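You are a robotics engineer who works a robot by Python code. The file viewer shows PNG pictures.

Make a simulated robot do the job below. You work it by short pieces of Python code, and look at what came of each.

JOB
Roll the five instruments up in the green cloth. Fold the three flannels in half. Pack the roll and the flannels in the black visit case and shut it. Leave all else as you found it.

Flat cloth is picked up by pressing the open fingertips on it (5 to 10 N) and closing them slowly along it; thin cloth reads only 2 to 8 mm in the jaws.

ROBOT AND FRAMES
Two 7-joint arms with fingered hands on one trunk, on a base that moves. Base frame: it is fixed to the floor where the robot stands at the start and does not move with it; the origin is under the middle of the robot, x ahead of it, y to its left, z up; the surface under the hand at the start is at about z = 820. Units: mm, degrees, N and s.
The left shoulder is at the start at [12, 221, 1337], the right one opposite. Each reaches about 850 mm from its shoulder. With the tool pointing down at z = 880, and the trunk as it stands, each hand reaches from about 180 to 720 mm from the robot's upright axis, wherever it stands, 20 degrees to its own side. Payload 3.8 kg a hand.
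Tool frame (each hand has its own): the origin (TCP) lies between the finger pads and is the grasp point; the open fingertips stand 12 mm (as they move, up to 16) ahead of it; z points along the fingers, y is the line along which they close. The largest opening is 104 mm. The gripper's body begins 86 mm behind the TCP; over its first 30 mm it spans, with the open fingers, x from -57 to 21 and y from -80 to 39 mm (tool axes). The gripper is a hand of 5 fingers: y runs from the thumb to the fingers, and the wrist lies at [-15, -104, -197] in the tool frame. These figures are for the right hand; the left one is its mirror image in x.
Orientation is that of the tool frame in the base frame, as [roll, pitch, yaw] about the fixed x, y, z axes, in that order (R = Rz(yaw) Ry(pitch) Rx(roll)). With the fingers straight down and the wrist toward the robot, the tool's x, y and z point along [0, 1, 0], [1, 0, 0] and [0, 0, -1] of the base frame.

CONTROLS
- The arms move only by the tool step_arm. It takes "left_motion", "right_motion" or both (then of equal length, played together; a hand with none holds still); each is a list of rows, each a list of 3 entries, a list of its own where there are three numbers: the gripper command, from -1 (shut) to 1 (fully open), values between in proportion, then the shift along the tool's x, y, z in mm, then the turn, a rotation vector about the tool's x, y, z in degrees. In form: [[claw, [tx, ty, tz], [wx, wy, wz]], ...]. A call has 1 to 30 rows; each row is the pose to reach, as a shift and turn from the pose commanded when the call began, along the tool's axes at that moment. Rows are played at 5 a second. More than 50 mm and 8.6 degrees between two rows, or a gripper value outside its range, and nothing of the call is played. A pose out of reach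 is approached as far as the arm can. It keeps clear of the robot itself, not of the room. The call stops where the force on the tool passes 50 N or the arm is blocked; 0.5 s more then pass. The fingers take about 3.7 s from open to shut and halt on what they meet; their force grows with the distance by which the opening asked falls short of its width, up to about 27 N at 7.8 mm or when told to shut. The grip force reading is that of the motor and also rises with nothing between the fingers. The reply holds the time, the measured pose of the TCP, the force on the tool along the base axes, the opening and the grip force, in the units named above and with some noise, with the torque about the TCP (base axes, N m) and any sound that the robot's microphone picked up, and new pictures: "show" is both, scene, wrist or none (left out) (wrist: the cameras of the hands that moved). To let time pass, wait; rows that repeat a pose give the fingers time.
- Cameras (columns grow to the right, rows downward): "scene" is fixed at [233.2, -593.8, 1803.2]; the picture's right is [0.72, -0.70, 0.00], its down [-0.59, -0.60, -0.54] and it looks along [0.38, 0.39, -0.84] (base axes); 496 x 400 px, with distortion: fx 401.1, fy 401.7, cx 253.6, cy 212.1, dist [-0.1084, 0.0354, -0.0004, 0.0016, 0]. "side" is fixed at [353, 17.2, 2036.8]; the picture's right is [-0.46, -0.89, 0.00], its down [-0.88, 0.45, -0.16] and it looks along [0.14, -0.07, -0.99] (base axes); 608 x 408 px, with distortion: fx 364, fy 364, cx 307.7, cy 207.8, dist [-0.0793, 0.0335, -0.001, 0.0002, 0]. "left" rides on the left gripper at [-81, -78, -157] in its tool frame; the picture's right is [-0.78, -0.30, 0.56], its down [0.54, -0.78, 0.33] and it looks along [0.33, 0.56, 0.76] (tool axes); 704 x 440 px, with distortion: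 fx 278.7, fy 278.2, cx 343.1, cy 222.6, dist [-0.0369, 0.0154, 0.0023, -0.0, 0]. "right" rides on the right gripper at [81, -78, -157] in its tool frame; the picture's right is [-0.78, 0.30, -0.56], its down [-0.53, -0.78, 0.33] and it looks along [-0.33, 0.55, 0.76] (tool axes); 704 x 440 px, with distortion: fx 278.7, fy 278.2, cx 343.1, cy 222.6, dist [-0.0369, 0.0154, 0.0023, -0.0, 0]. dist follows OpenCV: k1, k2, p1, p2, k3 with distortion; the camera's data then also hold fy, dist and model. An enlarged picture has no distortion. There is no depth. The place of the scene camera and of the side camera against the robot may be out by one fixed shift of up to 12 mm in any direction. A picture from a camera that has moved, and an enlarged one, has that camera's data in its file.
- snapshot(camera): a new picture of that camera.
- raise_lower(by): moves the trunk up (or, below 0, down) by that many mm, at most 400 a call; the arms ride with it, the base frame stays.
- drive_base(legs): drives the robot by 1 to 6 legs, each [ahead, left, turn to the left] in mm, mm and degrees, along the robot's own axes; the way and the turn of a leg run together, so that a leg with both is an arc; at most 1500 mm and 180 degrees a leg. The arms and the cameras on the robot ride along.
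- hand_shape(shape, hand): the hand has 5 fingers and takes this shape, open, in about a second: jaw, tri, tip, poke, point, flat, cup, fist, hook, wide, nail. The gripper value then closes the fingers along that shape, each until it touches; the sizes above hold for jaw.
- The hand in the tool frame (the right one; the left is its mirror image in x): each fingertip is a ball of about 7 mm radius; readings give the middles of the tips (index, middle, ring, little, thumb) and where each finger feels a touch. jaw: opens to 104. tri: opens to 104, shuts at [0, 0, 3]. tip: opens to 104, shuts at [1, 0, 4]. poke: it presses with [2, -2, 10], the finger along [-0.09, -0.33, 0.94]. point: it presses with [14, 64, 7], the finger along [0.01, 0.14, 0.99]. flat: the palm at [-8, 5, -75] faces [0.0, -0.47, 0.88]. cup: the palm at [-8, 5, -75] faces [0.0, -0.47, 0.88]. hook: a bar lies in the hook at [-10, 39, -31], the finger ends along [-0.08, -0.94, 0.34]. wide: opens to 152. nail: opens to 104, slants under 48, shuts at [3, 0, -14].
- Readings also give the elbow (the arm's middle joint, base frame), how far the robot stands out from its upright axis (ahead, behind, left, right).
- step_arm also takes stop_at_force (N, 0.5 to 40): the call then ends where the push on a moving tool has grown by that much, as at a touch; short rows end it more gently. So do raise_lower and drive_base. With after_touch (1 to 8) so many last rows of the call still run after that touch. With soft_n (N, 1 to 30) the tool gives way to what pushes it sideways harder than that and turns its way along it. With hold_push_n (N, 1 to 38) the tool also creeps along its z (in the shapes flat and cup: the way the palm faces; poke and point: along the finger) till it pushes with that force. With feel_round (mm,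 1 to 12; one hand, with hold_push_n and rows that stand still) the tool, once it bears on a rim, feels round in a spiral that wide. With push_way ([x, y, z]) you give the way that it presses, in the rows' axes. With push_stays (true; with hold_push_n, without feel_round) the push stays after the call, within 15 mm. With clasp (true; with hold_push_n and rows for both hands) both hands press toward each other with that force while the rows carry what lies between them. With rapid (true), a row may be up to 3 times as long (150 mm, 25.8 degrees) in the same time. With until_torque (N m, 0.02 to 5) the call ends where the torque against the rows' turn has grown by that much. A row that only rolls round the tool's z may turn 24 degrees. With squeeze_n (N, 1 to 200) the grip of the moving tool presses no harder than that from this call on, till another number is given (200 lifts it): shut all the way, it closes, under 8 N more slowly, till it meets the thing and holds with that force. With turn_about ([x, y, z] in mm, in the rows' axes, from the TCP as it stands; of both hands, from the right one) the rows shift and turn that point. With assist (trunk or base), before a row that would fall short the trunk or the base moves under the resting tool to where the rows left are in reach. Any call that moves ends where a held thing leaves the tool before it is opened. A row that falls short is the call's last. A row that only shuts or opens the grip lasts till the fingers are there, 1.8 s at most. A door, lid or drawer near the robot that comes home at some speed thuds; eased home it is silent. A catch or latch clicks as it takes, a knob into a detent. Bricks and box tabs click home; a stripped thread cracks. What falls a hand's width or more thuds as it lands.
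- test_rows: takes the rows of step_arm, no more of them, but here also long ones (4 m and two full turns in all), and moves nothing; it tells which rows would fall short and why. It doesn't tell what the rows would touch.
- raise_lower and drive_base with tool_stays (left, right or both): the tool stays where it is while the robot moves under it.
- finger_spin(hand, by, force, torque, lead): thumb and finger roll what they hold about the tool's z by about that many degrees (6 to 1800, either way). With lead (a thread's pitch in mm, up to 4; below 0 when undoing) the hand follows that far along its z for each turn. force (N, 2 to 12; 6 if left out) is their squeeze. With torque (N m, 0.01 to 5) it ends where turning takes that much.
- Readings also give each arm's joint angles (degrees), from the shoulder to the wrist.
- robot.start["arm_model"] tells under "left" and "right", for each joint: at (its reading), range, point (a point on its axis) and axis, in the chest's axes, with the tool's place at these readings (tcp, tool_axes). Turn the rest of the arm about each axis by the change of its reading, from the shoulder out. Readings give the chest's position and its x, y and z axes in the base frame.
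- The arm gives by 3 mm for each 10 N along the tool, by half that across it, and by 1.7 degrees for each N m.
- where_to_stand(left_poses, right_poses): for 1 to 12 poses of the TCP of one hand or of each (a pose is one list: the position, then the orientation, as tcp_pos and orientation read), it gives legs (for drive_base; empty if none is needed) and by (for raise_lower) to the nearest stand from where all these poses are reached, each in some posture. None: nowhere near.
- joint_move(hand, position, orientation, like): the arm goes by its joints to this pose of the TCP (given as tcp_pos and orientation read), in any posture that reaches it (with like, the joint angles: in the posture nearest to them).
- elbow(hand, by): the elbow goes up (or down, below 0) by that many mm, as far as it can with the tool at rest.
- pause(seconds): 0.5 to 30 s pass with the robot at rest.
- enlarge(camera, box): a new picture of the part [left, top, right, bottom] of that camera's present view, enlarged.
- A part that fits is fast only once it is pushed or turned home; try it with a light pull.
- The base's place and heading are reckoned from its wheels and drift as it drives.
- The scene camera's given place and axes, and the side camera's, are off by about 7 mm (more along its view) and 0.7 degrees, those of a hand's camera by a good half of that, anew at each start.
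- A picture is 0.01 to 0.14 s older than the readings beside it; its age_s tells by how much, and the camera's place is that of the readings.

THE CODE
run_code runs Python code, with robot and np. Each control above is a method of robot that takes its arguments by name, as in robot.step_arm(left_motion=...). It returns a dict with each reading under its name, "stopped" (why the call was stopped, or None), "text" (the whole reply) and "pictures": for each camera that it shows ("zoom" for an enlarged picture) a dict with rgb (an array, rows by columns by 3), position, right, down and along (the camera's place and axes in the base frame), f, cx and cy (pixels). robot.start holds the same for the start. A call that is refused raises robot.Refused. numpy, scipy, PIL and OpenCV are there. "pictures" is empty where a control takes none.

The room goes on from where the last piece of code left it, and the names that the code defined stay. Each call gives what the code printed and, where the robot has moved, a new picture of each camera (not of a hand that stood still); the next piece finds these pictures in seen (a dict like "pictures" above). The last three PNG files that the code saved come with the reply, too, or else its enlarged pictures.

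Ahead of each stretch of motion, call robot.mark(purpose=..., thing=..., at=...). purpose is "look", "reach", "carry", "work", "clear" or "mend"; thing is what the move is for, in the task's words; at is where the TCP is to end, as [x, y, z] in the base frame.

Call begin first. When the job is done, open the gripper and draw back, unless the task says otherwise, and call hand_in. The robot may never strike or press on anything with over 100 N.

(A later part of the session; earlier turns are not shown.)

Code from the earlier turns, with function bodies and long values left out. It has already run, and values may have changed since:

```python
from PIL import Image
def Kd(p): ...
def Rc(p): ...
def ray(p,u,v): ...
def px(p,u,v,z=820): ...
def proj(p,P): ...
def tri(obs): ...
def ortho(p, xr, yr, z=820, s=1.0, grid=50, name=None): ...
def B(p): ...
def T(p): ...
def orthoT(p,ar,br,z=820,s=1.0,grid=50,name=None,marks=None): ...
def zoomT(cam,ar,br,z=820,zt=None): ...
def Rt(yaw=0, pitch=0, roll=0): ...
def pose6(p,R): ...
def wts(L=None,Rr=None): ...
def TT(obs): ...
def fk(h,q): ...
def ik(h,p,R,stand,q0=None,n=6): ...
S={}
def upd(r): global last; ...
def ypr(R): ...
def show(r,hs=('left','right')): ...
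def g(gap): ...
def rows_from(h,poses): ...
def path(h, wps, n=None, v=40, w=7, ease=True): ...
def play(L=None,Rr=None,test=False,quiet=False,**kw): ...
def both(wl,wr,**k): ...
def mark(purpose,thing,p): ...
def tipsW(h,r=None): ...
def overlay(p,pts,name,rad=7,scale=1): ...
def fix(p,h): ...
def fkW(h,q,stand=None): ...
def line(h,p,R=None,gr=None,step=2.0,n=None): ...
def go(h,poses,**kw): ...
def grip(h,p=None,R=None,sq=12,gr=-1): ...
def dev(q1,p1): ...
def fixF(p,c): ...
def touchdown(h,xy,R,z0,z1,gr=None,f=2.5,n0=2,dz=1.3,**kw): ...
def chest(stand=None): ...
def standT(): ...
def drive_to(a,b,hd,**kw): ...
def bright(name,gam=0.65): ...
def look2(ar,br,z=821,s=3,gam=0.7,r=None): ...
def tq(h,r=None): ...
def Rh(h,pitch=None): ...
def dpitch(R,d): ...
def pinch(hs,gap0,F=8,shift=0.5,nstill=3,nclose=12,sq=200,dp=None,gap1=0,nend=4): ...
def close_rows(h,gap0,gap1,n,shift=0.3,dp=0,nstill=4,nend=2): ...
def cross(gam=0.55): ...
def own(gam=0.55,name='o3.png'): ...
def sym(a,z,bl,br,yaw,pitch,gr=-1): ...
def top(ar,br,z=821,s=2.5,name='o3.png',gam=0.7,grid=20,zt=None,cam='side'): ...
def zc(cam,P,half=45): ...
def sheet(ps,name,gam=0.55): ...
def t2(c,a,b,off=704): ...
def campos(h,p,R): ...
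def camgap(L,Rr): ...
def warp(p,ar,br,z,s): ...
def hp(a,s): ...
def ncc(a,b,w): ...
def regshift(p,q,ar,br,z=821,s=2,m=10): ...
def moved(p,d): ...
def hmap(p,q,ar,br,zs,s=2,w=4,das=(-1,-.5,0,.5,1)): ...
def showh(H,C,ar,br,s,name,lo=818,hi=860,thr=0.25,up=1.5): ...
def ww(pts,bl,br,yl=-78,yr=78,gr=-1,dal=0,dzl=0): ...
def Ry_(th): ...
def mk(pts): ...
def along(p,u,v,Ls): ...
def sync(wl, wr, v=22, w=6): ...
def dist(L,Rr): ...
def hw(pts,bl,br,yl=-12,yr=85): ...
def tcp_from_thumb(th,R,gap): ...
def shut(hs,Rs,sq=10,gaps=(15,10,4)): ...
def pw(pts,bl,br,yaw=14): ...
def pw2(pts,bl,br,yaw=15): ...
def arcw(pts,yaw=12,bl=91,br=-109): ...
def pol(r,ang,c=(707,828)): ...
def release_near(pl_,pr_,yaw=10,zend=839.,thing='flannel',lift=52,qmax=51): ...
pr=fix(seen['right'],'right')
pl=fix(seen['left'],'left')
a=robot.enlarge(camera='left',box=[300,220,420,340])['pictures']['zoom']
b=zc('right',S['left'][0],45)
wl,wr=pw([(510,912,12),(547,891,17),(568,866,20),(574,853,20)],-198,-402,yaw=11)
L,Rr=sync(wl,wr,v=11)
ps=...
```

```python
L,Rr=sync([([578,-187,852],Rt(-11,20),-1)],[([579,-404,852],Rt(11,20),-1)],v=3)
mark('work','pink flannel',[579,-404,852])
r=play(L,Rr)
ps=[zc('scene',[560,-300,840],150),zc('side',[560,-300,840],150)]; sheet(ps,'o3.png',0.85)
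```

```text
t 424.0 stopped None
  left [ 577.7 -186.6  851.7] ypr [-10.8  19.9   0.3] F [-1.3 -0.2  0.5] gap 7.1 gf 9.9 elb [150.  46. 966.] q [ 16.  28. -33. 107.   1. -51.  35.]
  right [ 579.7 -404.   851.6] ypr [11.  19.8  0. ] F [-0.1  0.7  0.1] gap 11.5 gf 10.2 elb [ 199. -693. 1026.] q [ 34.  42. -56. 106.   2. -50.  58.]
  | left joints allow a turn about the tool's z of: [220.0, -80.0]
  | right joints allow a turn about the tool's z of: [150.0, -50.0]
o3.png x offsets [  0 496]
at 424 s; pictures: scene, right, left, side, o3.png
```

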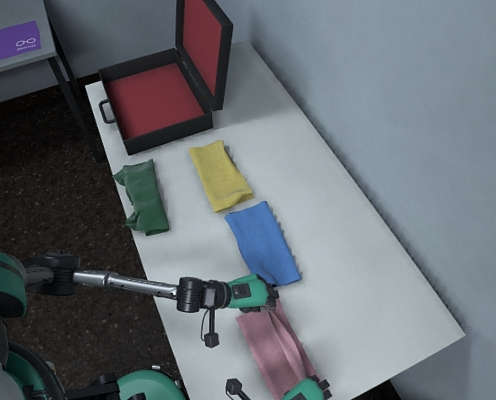

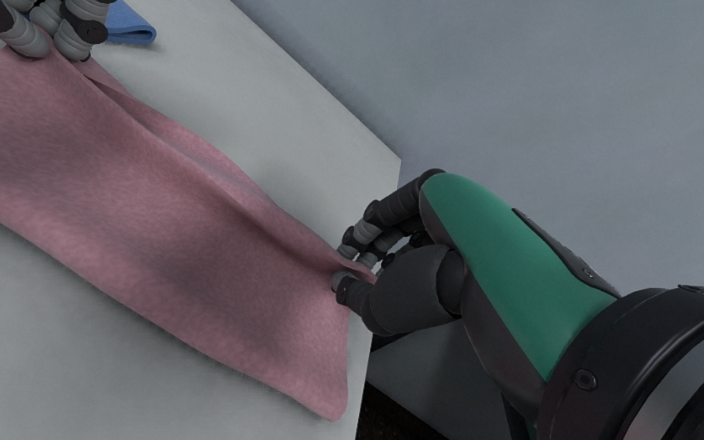

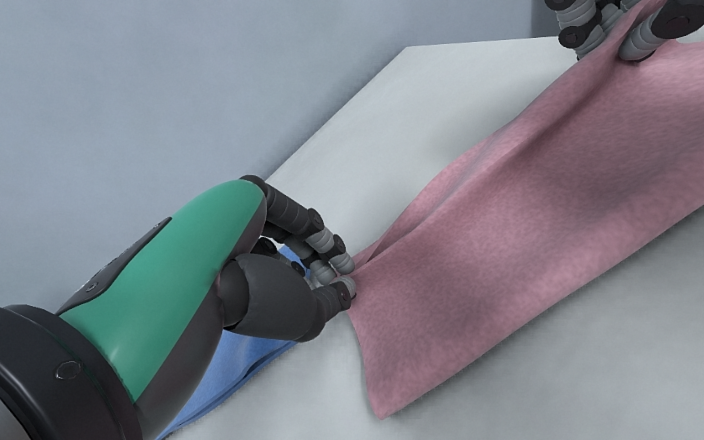

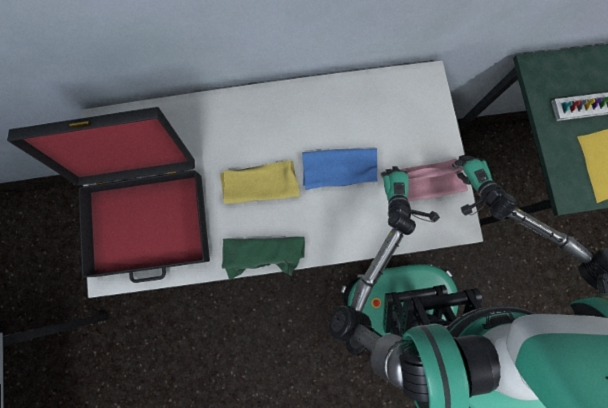

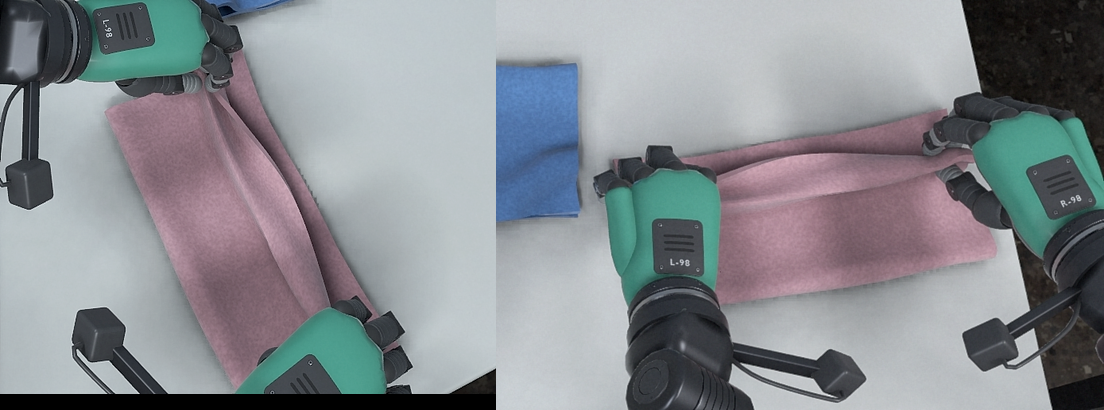

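```python
def release_far(pl_,pr_,yaw=11,zend=838.,thing='flannel',lift=52,qmax=54,th0=12,q0=13):
    L=line('left',pl_,Rt(-yaw,th0),-1,n=3); Rr=line('right',pr_,Rt(yaw,th0),-1,n=3)
    mark('work',thing,pr_)
    r=play(L,Rr,quiet=True)
    L=[];Rr=[]
    for k,q in enumerate(np.linspace(q0+2,qmax,8)):
        s=max(0,(q-q0))*0.5; th=max(0,th0-4*(k+1)); z=(zend-pl_[2])*min(1,(k+1)/3)
        L.append((pl_+[s,0,z],Rt(-yaw,th),g(q))); Rr.append((pr_+[s,0,z],Rt(yaw,th),g(q)))
    l0,r0=L[-1],Rr[-1]
    for f in (0.06,0.23,0.5,0.8,1):
        L.append((l0[0]+[0,0,lift*f],l0[1],l0[2])); Rr.append((r0[0]+[0,0,lift*f],r0[1],r0[2]))
    print(camgap(L,Rr).min())
    mark('clear',thing,Rr[-1][0])
    return play(L,Rr)
r=release_far(np.array([581,-188,843.]),np.array([584,-403,843.]),thing='pink flannel')
look2((460,660),(-460,-140),z=828,s=3,gam=0.9)
ps=[zc('scene',[560,-300,840],150),zc('side',[560,-300,840],150)]; sheet(ps,'o3.png',0.85)
```

```text
86.0
t 428.1 stopped None
  left [ 601.3 -188.1  890.5] ypr [-10.9   0.1   0.4] F [-0.5  0.   0. ] gap 54.0 gf 0.1 elb [236.  18. 997.] q [ 36.  22. -34.  96.  20. -76.  24.]
  right [ 605.1 -403.2  890.5] ypr [11.1  0.2  0. ] F [-0.2  0.5  0.3] gap 53.8 gf 0.0 elb [ 266. -664. 1061.] q [ 51.  35. -57.  95.  34. -68.  40.]
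  | left joints allow a turn about the tool's z of: [110.0, -130.0]
  | right joints allow a turn about the tool's z of: [120.0, -110.0]
o3.png x offsets [  0 496]
at 428 s; pictures: scene, right, left, side, o1.png, o2.png, o3.png
```

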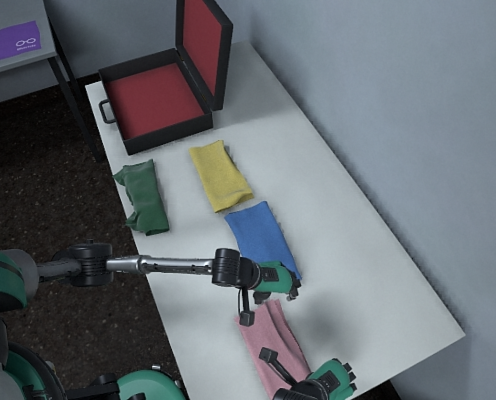

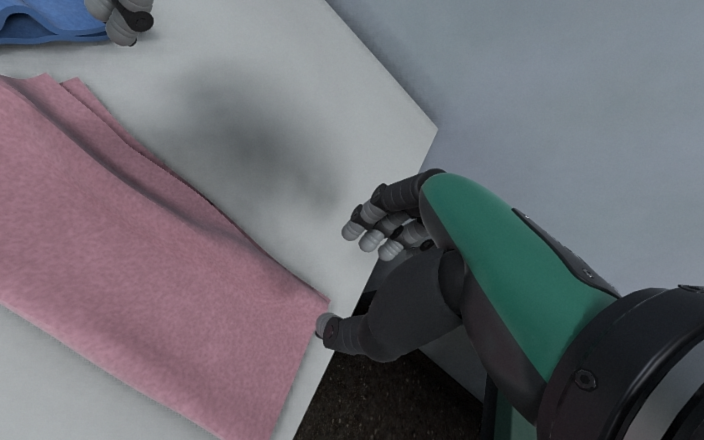

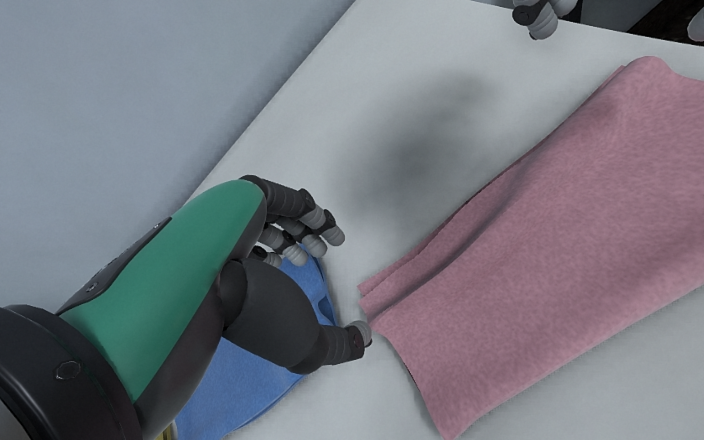

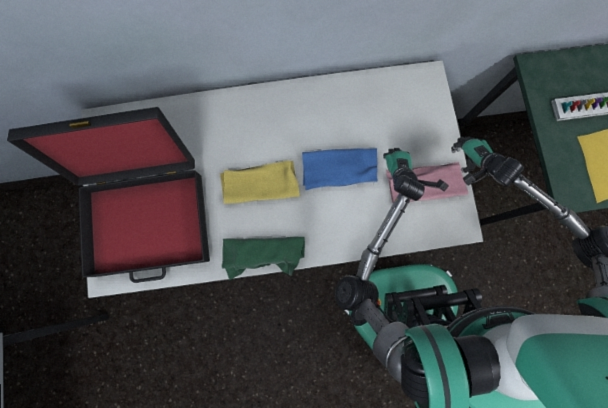

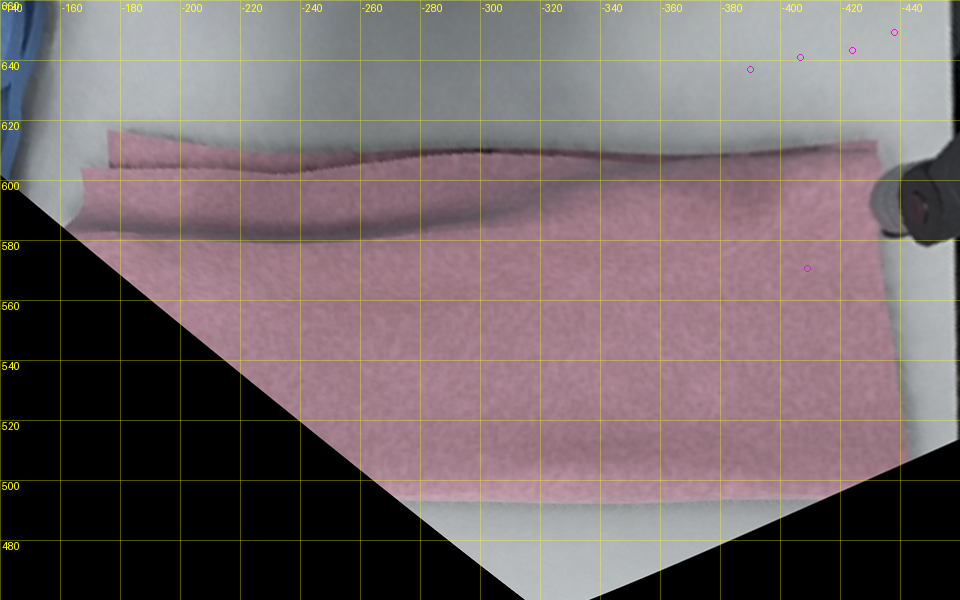

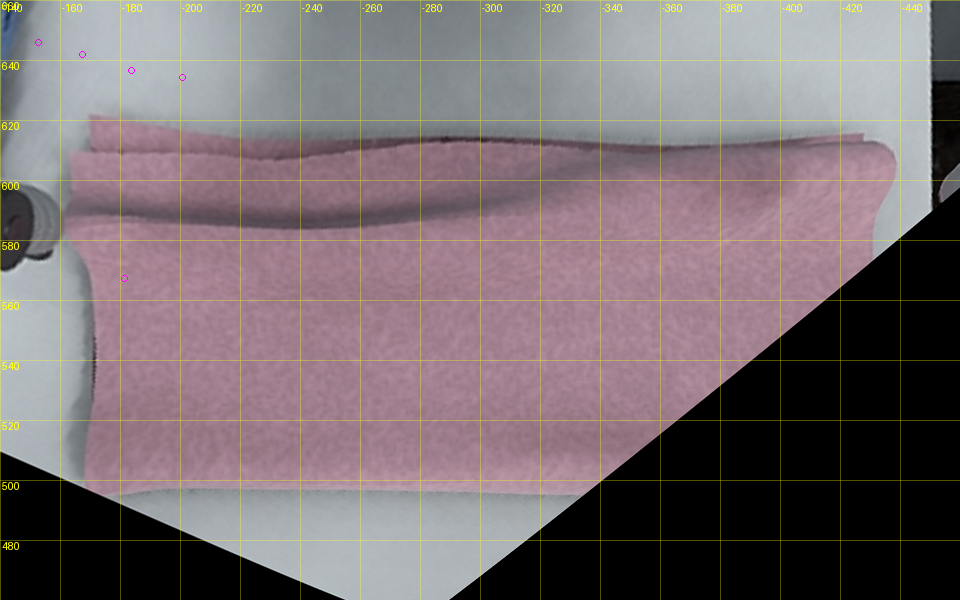

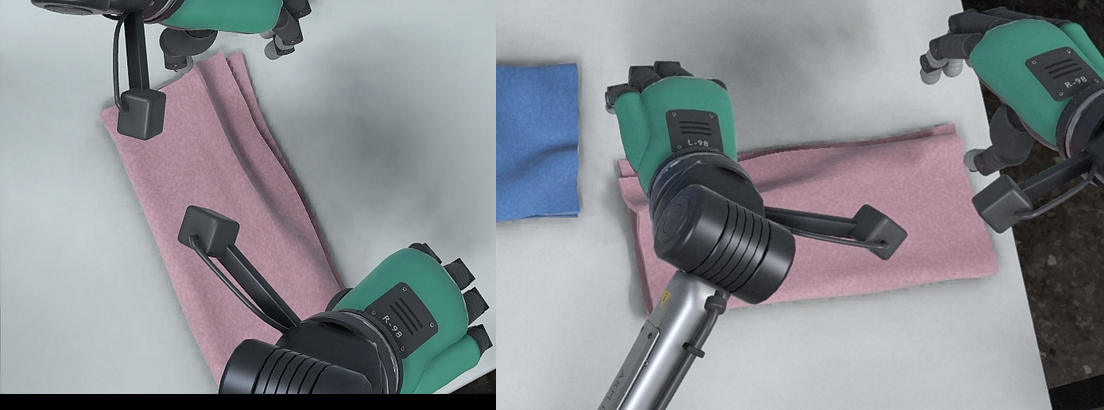

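```python
zg=fixF(zoomT('side',(340,800),(430,900),zt=900),'side')
i1=orthoT(zg,(340,760),(430,880),z=890,s=1.6,grid=20); i2=orthoT(zg,(340,760),(430,880),z=826,s=1.6,grid=20)
Image.fromarray(np.hstack([np.array(i1),np.array(i2)])).save('o1.png'); bright('o1.png',0.5)
a=zc('scene',[600,650,950],300); b=zc('side',[650,650,980],330); sheet([a,b],'o2.png',0.5)
for st in ((100,460,0,1224),(100,480,0,1224),(90,500,0,1224)):
    print(st)
    for nm,aa,z,pt,bl,br in (('case far',675,935,20,753,547),('case near',570,840,0,753,547),('yellow',600,833,5,365,165)):
        print('  ',nm,[ (x[0],x[1].astype(int).tolist()) for x in (ik('left',[aa,bl,z],Rt(-12,pt),st,q0=last['left_joint angles'],n=1),ik('right',[aa,br,z],Rt(12,pt),st,q0=last['right_joint angles'],n=1))])
for st in ((130,100,0,1224),(130,150,0,1224)):
    print(st,[ (x[0],x[1].astype(int).tolist()) for x in (ik('left',[703,85,833],Rt(-12,-5),st,q0=last['left_joint angles'],n=1),ik('right',[690,-118,833],Rt(8,-5),st,q0=last['right_joint angles'],n=1))])
```

```text
o2.png x offsets [  0 496]
(100, 460, 0, 1224)
   case far [(np.float64(0.0), [20, 53, -18, 105, 42, -43, 16]), (np.float64(0.0), [54, 11, -66, 89, 2, -67, 59])]
   case near [(np.float64(0.0), [6, 52, -14, 111, 41, -57, 16]), (np.float64(0.0), [54, 13, -77, 93, 18, -76, 65])]
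   yellow [(np.float64(0.0), [41, 6, -62, 87, 2, -72, 52]), (np.float64(0.0), [23, 65, -39, 106, 42, -41, 30])]
(100, 480, 0, 1224)
   case far [(np.float64(0.0), [22, 52, -21, 106, 38, -44, 20]), (np.float64(0.0), [57, 16, -69, 92, 5, -67, 62])]
   case near [(np.float64(0.0), [11, 56, -22, 112, 40, -56, 23]), (np.float64(0.0), [46, 14, -67, 96, 12, -78, 57])]
   yellow [(np.float64(0.0), [43, 3, -64, 84, 2, -72, 54]), (np.float64(0.0), [22, 67, -38, 105, 46, -38, 26])]
(90, 500, 0, 1224)
   case far [(np.float64(0.0), [25, 49, -24, 105, 35, -46, 22]), (np.float64(0.0), [53, 17, -63, 93, 5, -65, 56])]
   case near [(np.float64(0.0), [13, 49, -22, 111, 36, -60, 21]), (np.float64(0.0), [47, 17, -68, 97, 15, -76, 57])]
   yellow [(np.float64(0.0), [47, 0, -66, 77, 4, -70, 56]), (np.float64(0.0), [20, 65, -33, 101, 50, -39, 19])]
(130, 100, 0, 1224) [(np.float64(0.0), [52, 10, -58, 73, 24, -69, 39]), (np.float64(0.0), [43, 43, -48, 90, 40, -62, 29])]
(130, 150, 0, 1224) [(np.float64(0.0), [57, 3, -64, 65, 25, -67, 44]), (np.float64(0.0), [40, 47, -44, 89, 45, -59, 22])]
at 428 s; pictures: o1.png, o2.png
```

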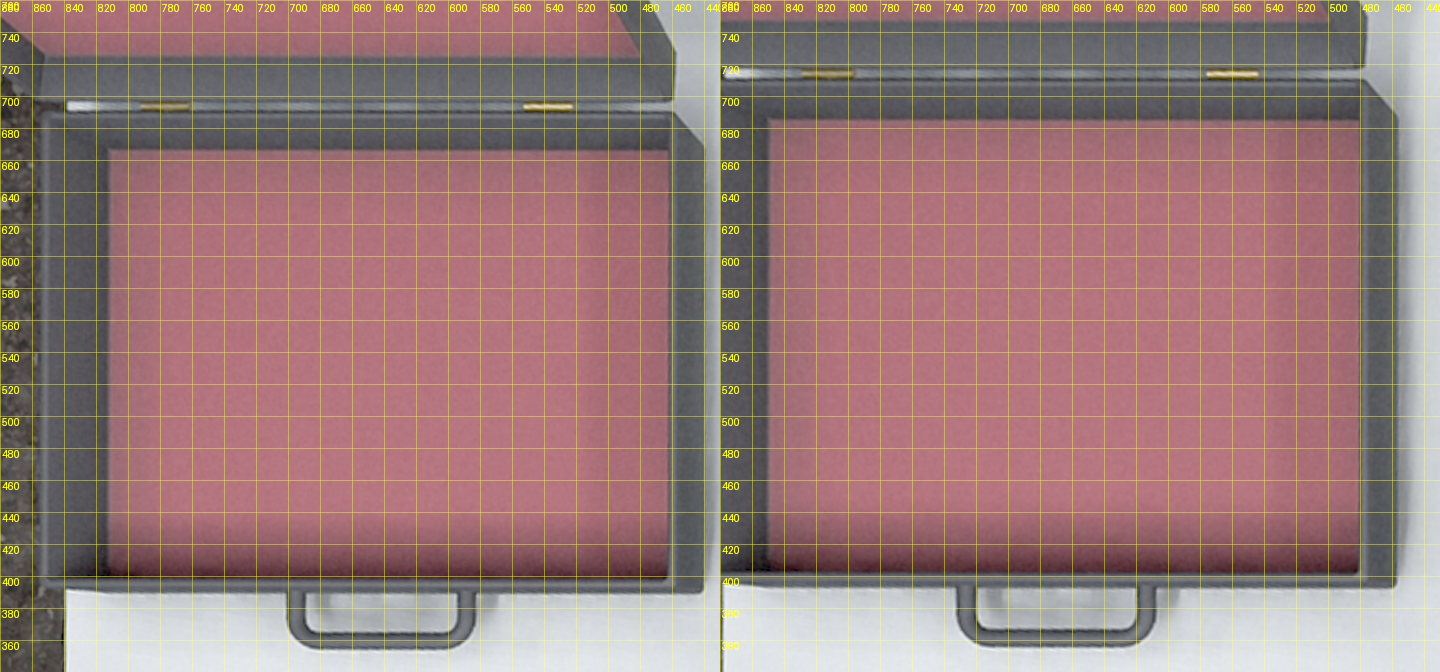

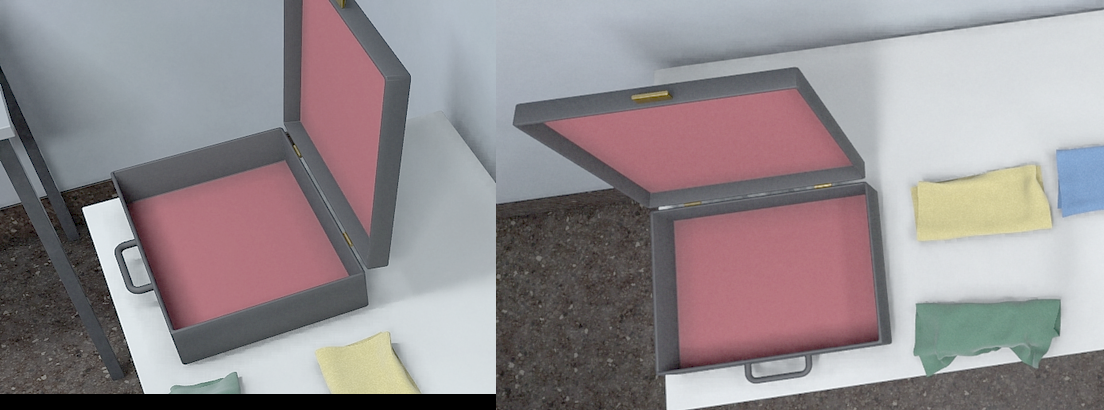

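```python
RL=Rt(-12,5); RR=Rt(12,5)
pL=np.array([516.4,-205,834.]); pR=np.array([512.4,-404,834.])
t0={h:tq(h) for h in S}
L,Rr=sync([(pL+[12,0,34],RL,g(46)),(pL+[0,0,14],RL,g(44)),(pL,RL,g(44))],[(pR+[12,0,34],RR,g(46)),(pR+[0,0,14],RR,g(44)),(pR,RR,g(44))],v=14)
print(camgap(L,Rr).min())
mark('reach','folded pink flannel',pR)
r=play(L,Rr,quiet=True)
r=play([(S['left'][0],RL,g(44))]*5,[(S['right'][0],RR,g(44))]*5,hold_push_n=6.5)
for h in S: print(h,tq(h)-t0[h])
own(0.9)
```

```text
77.0
t 432.4 stopped None
  left [ 515.9 -205.   833.3] ypr [-11.8   5.2   0. ] F [-0.6  0.8  6.7] gap 44.7 gf 0.0 elb [155.  48. 967.] q [ 18.  28. -37. 112.   9. -68.  34.]
  right [ 511.6 -403.5  833.8] ypr [12.   5.2 -0.3] F [-0.2 -0.3  6.3] gap 44.7 gf 0.0 elb [ 200. -706. 1038.] q [ 36.  45. -60. 114.  17. -62.  53.]
  | left_touch: [-, -, -, -, [-3.8, -33.3, 12.2]]
  | right_touch: [-, -, -, -, [3.3, -34.0, 12.4]]
  | left joints allow a turn about the tool's z of: [210.0, -90.0]
  | right joints allow a turn about the tool's z of: [80.0, -210.0]
left [0.069 0.019 0.012]
right [ 0.105  0.024 -0.003]
at 432 s; pictures: scene, right, left, side, o3.png
```

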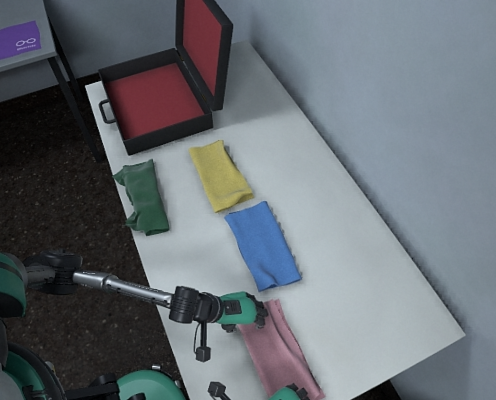

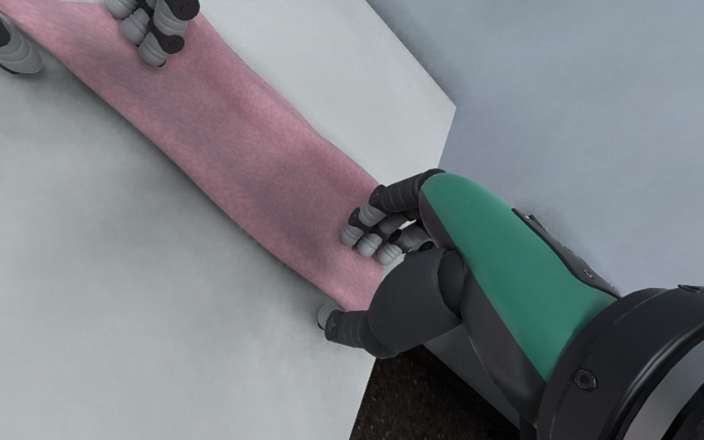

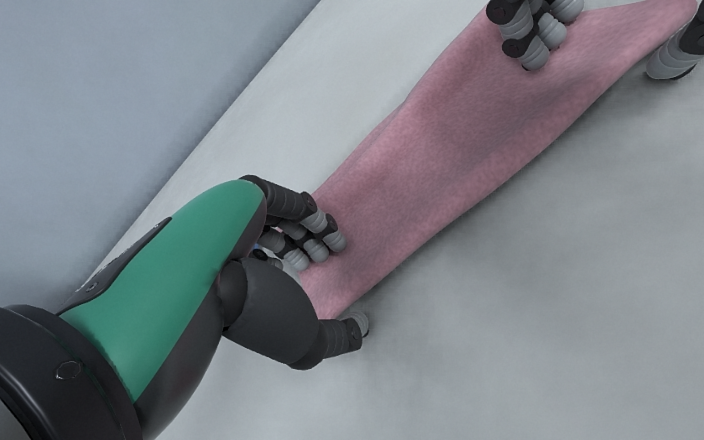

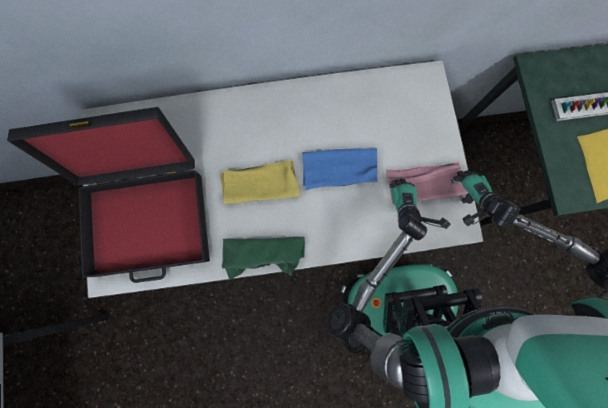

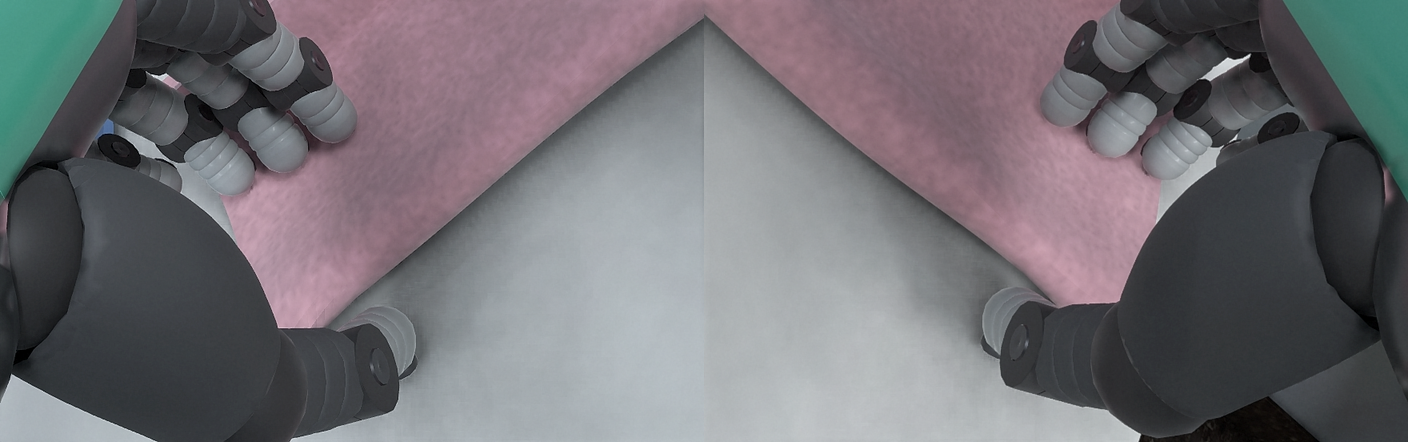

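```python
L=close_rows('left',44,24,8,shift=0.4,dp=0.3,nstill=1,nend=1); Rr=close_rows('right',44,24,8,shift=0.4,dp=0.3,nstill=1,nend=1)
r=play(L,Rr,hold_push_n=6.5,squeeze_n=10)
own(0.9)
a=zc('left',S['right'][0],50); b=zc('right',S['left'][0],50); sheet([a,b],'o2.png',0.9)
```

```text
t 434.9 stopped None
  left [ 525.  -207.2  832.7] ypr [-11.9   5.8  -0. ] F [-0.  -0.5  7.2] gap 20.6 gf 0.6 elb [161.  44. 967.] q [ 19.  27. -37. 110.   9. -67.  33.]
  right [ 519.8 -401.2  832.5] ypr [12.   6.   0.1] F [-0.5  0.6  6.6] gap 22.4 gf 2.0 elb [ 202. -703. 1037.] q [ 36.  44. -60. 112.  16. -61.  53.]
  | left joints allow a turn about the tool's z of: [210.0, -90.0]
  | right joints allow a turn about the tool's z of: [100.0, -210.0]
o2.png x offsets [  0 704]
at 435 s; pictures: scene, right, left, side, o3.png, o2.png
```

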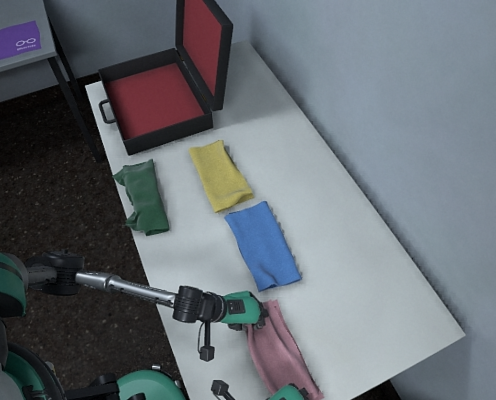

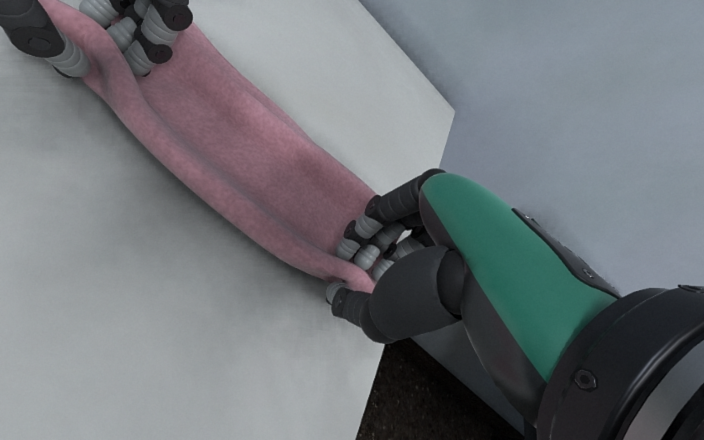

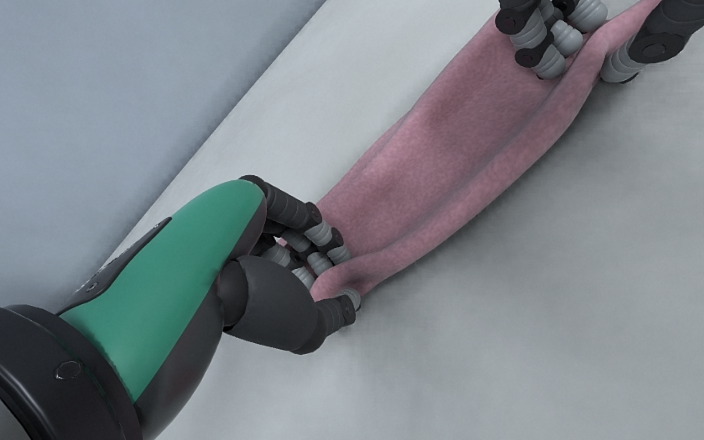

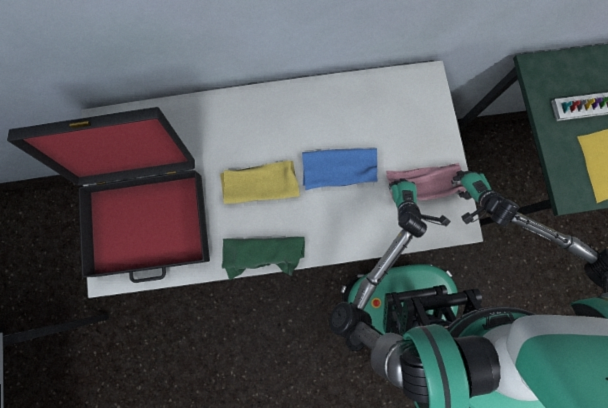

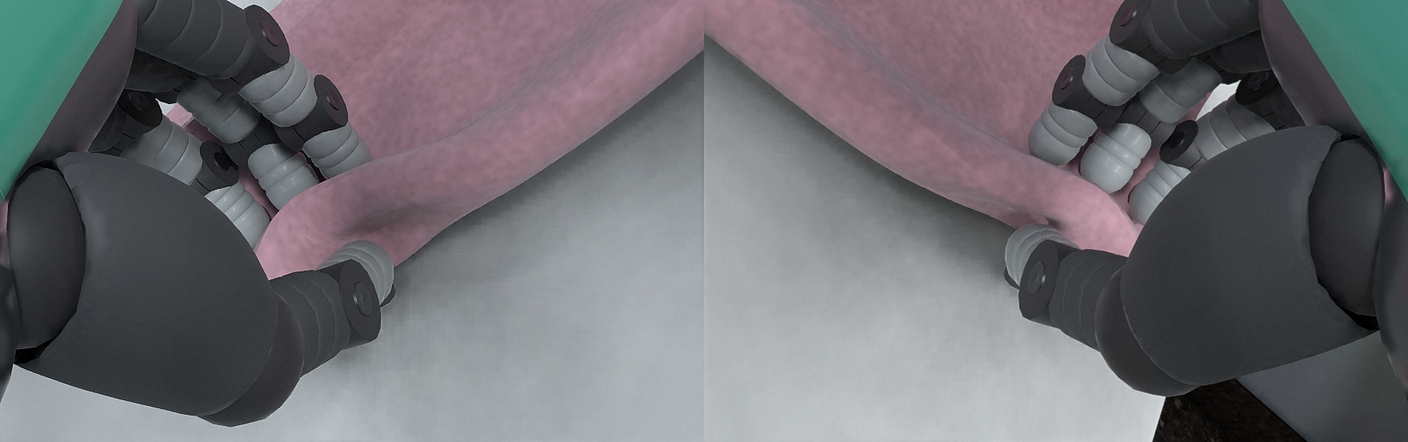

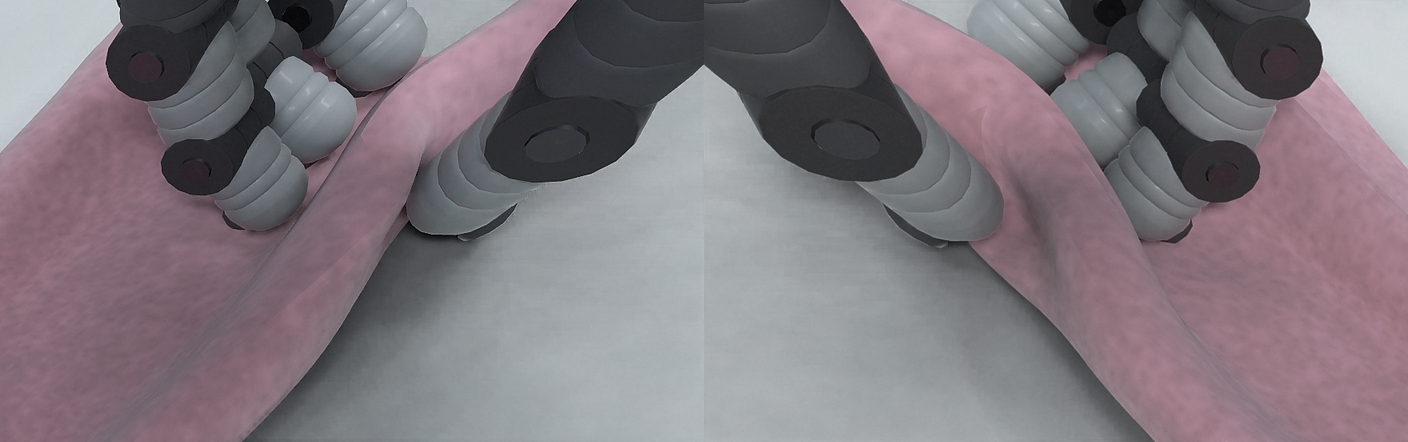

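```python
shut(['left','right'],{'left':Rt(-12,5),'right':Rt(12,5)},gaps=(19,14,8))
wl,wr=pw([(548,900,9),(570,1020,18)],-206,-402,yaw=13)
wl=[(S['left'][0]+[4,0,20],Rt(-12,6),-1)]+wl; wr=[(S['right'][0]+[6,0,20],Rt(12,6),-1)]+wr
L,Rr=sync(wl,wr,v=18)
print(dist(L,Rr).max(),camgap(L,Rr).min())
mark('carry','folded pink flannel',wr[-1][0])
r=play(L,Rr)
ps=[zc('scene',[570,-300,960],150),zc('side',[570,-300,960],150)]; sheet(ps,'o3.png',0.85)
```

```text
left gap 13.7 9.7 [[-6.7, 13.2, 2.8], [10.9, 12.6, 3.2], [27.0, 9.4, -0.8], [43.3, 10.9, -12.0], [-0.4, -7.1, 1.1]]
right gap 14.1 10.0 [[5.8, 14.6, 3.4], [-11.2, 15.1, 3.6], [-27.2, 11.3, 0.5], [-43.1, 12.4, -11.4], [1.3, -5.3, 1.0]]
196.0 74.0
t 439.9 stopped None
  left [ 571.1 -206.1 1016.9] ypr [-13.2  17.3   0.3] F [-0.8 -0.1 -0.1] gap 8.5 gf 9.8 elb [223.  40. 998.] q [ 33.  26. -30. 120.  16. -79.  29.]
  right [ 570.5 -402.5 1016.7] ypr [12.9 17.4 -0.3] F [-0.2  0.8 -0.1] gap 10.8 gf 9.8 elb [ 239. -711. 1081.] q [ 50.  46. -50. 121.  27. -70.  48.]
  | left joints allow a turn about the tool's z of: [210.0, -80.0]
  | right joints allow a turn about the tool's z of: [60.0, -210.0]
o3.png x offsets [  0 496]
at 441 s; pictures: scene, right, left, side, o3.png
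```

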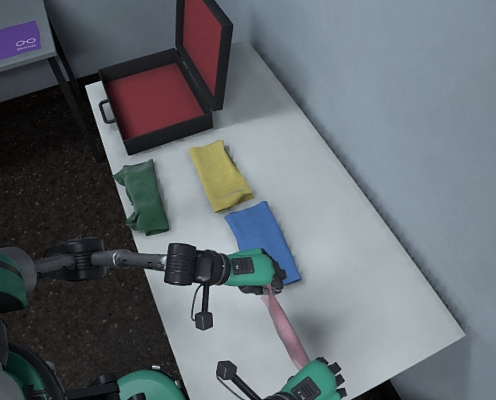

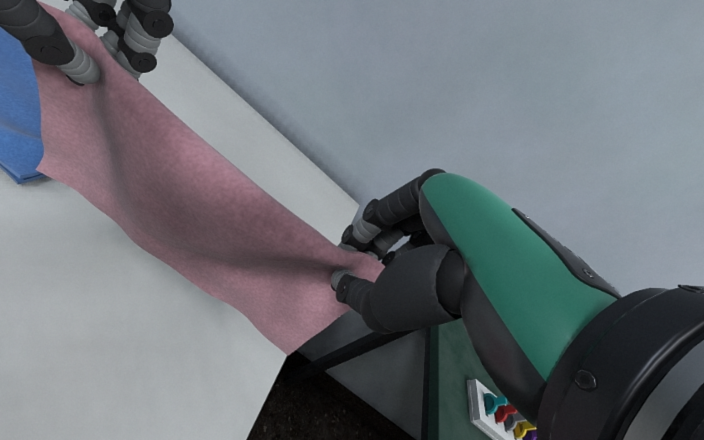

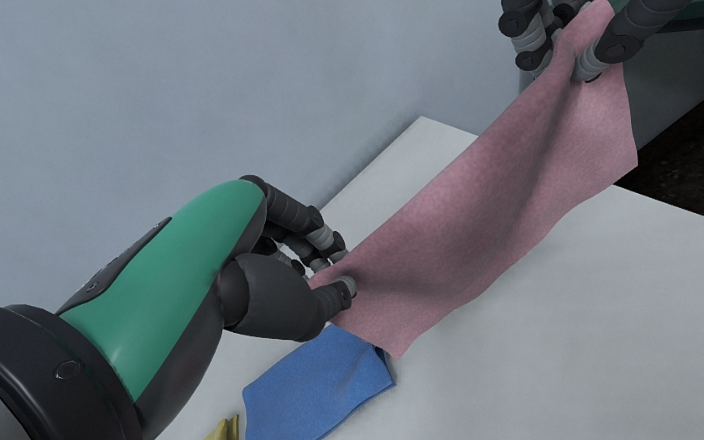

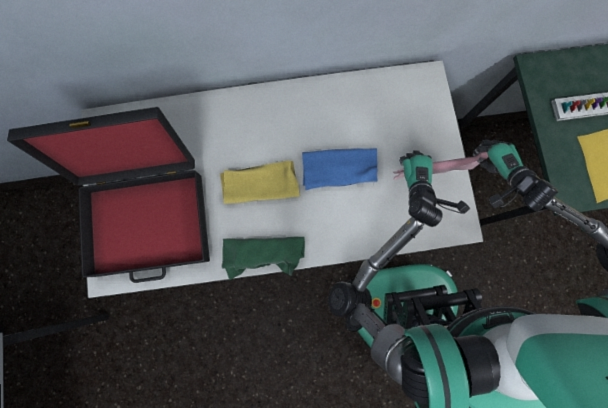

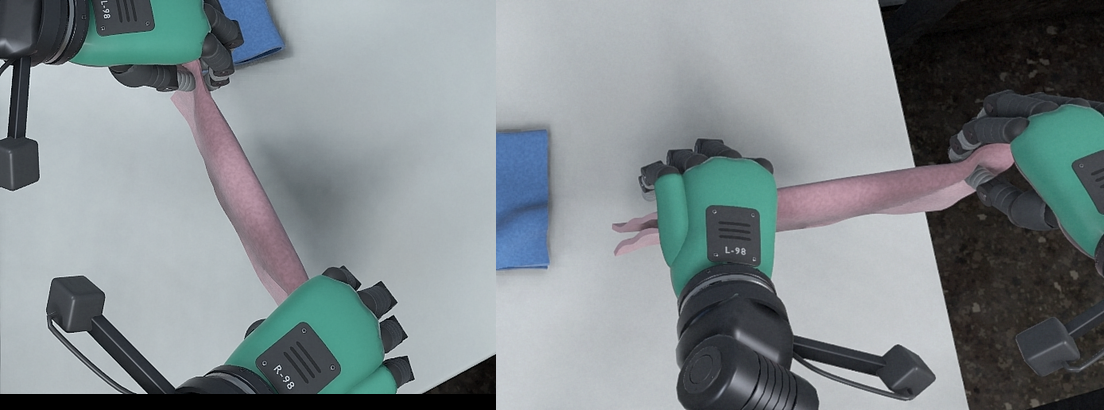

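```python
mark('carry','folded pink flannel',[624,376,1017])
drive_to(90,480,0)
pr=fix(robot.snapshot(camera='right')['pictures']['right'],'right'); pl=fix(robot.snapshot(camera='left')['pictures']['left'],'left')
ps=[zc('scene',[620,480,960],170),zc('side',[620,480,960],170)]; sheet(ps,'o3.png',0.7)
```

```text
t 446.2 stopped None
  left [ 617.2  586.4 1015.8] ypr [-12.5  17.2   0.2] F [-0.6 -0.2  0.2] gap 8.5 gf 9.8 elb [266. 827. 998.] q [ 33.  26. -30. 120.  16. -79.  29.]
  right [ 619.6  390.3 1017.1] ypr [13.5 17.4 -0.3] F [0.1 0.6 0.1] gap 10.8 gf 10.4 elb [ 291.   78. 1082.] q [ 50.  46. -50. 121.  27. -70.  48.]
stand [8.300e+01 4.916e+02 2.000e-01] chest [  77.  491. 1224.]
o3.png x offsets [  0 496]
at 446 s; pictures: scene, right, left, side, o3.png
```

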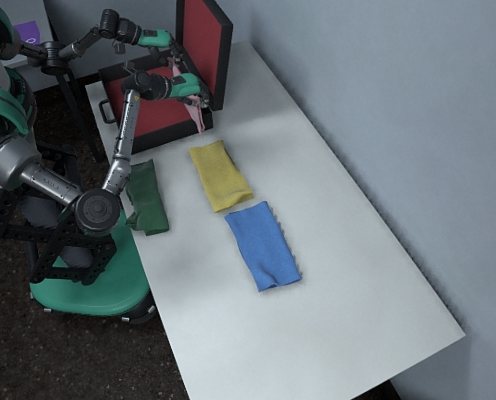

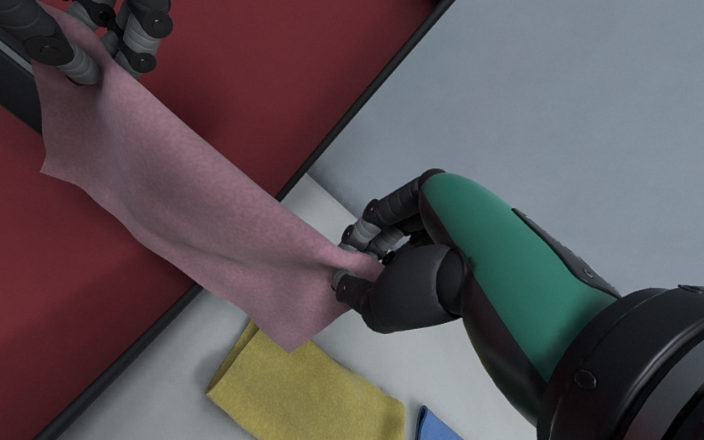

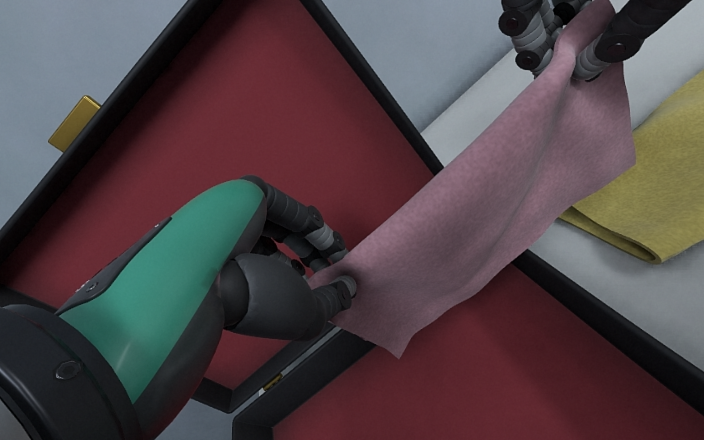

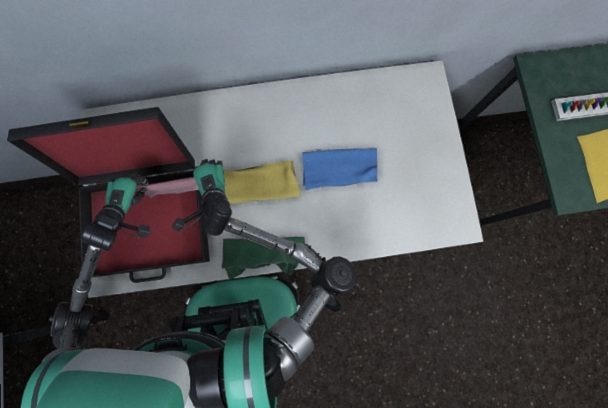

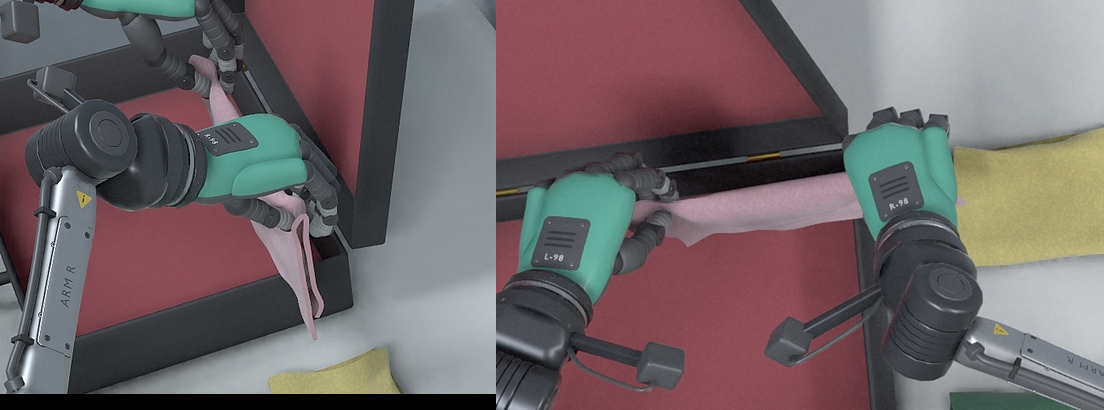

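```python
print('floor back-left',T(px(pl,272,427,825)).round(),'rim back-left',T(px(pl,233,415,890)).round(),'right rim',T(px(pl,528,252,890)).round(),T(px(pl,700,402,890)).round(),T(px(pr,200,288,890)).round(),T(px(pr,50,438,890)).round())
print('yellow fold left corner',T(px(pr,207,393,826)).round(),T(px(pl,660,260,824)).round())
a=zc('scene',[620,360,960],70); b=zc('side',[620,610,950],60); sheet([a,b],'o3.png',0.7)
print('bottom corners',TT([(pr,288,352),(ps[0],315,339)]),TT([(pl,399,358),(ps[1],690-496,246)]),TT([(pr,41,171),(ps[1],690-496,246)]))
```

```text
floor back-left [681. 863. 825.] rim back-left [689. 865. 890.] right rim [621. 466. 890.] [500. 477. 890.] [618. 457. 890.] [499. 456. 890.]
yellow fold left corner [576. 386. 826.] [580. 388. 824.]
o3.png x offsets [  0 496]
bottom corners (array([621., 358., 899.]), [4.0, 3.9]) (array([625., 622., 870.]), [3.7, 4.6]) (array([619., 617., 881.]), [7.2, 4.7])
at 446 s; pictures: o3.png
```

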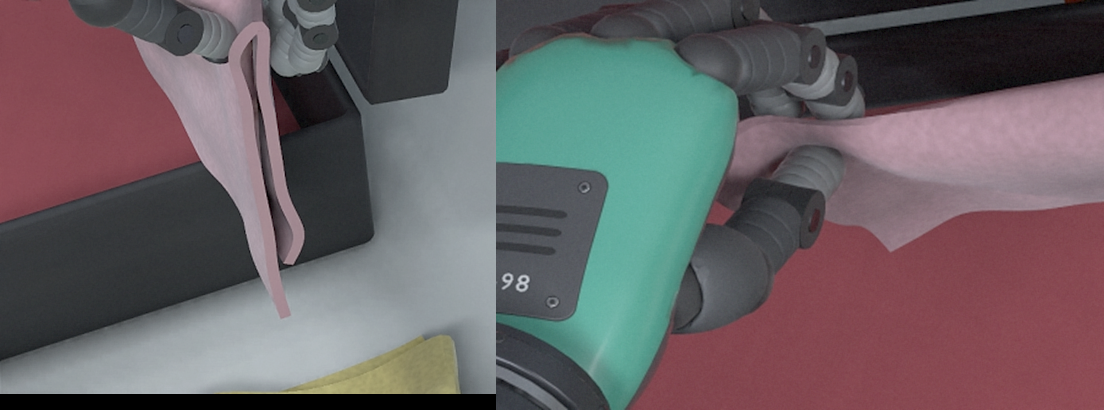

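```python
def pw3(pts,yaw=13,half=98): return [([a,b+half,z+dz],Rt(-yaw,th),-1) for a,b,z,th,dz in pts],[([a,b-half,z-dz],Rt(yaw,th),-1) for a,b,z,th,dz in pts]
pts=[(622,520,1038,18,3),(650,630,1035,19,6),(664,660,1000,20,8),(662,660,956,20,8),(638,660,925,16,8),(600,660,884,8,6),(568,660,856,-2,2)]
wl,wr=pw3(pts)
L,Rr=sync(wl,wr,v=18)
print(len(L),dist(L,Rr).max(),camgap(L,Rr).min())
if play(L,Rr,test=True):
    mark('carry','folded pink flannel',wr[-1][0])
    r=play(L,Rr)
    look2((500,700),(490,830),z=831,s=3,gam=0.7)
    ps=[zc('scene',[610,660,840],150),zc('side',[610,660,840],150)]; sheet(ps,'o3.png',0.7)
```

```text
25 197.0 71.0
TEST 25 every row is in reach
t 451.7 stopped None
  left [568.3 757.1 858.1] ypr [-12.9  -1.9  -0.1] F [-0.1 -0.   0.1] gap 8.4 gf 9.7 elb [ 171.  904. 1006.] q [ 12.  42. -14. 110.  38. -68.  11.]
  right [566.9 561.5 854. ] ypr [13.  -2.2  0.2] F [-0.   0.7  0.4] gap 10.6 gf 9.7 elb [ 330.  231. 1021.] q [ 48.  13. -67.  93.  18. -79.  55.]
  | left joints allow a turn about the tool's z of: [180.0, -130.0]
  | right joints allow a turn about the tool's z of: [80.0, -130.0]
o3.png x offsets [  0 496]
at 452 s; pictures: scene, right, left, side, o1.png, o2.png, o3.png
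```

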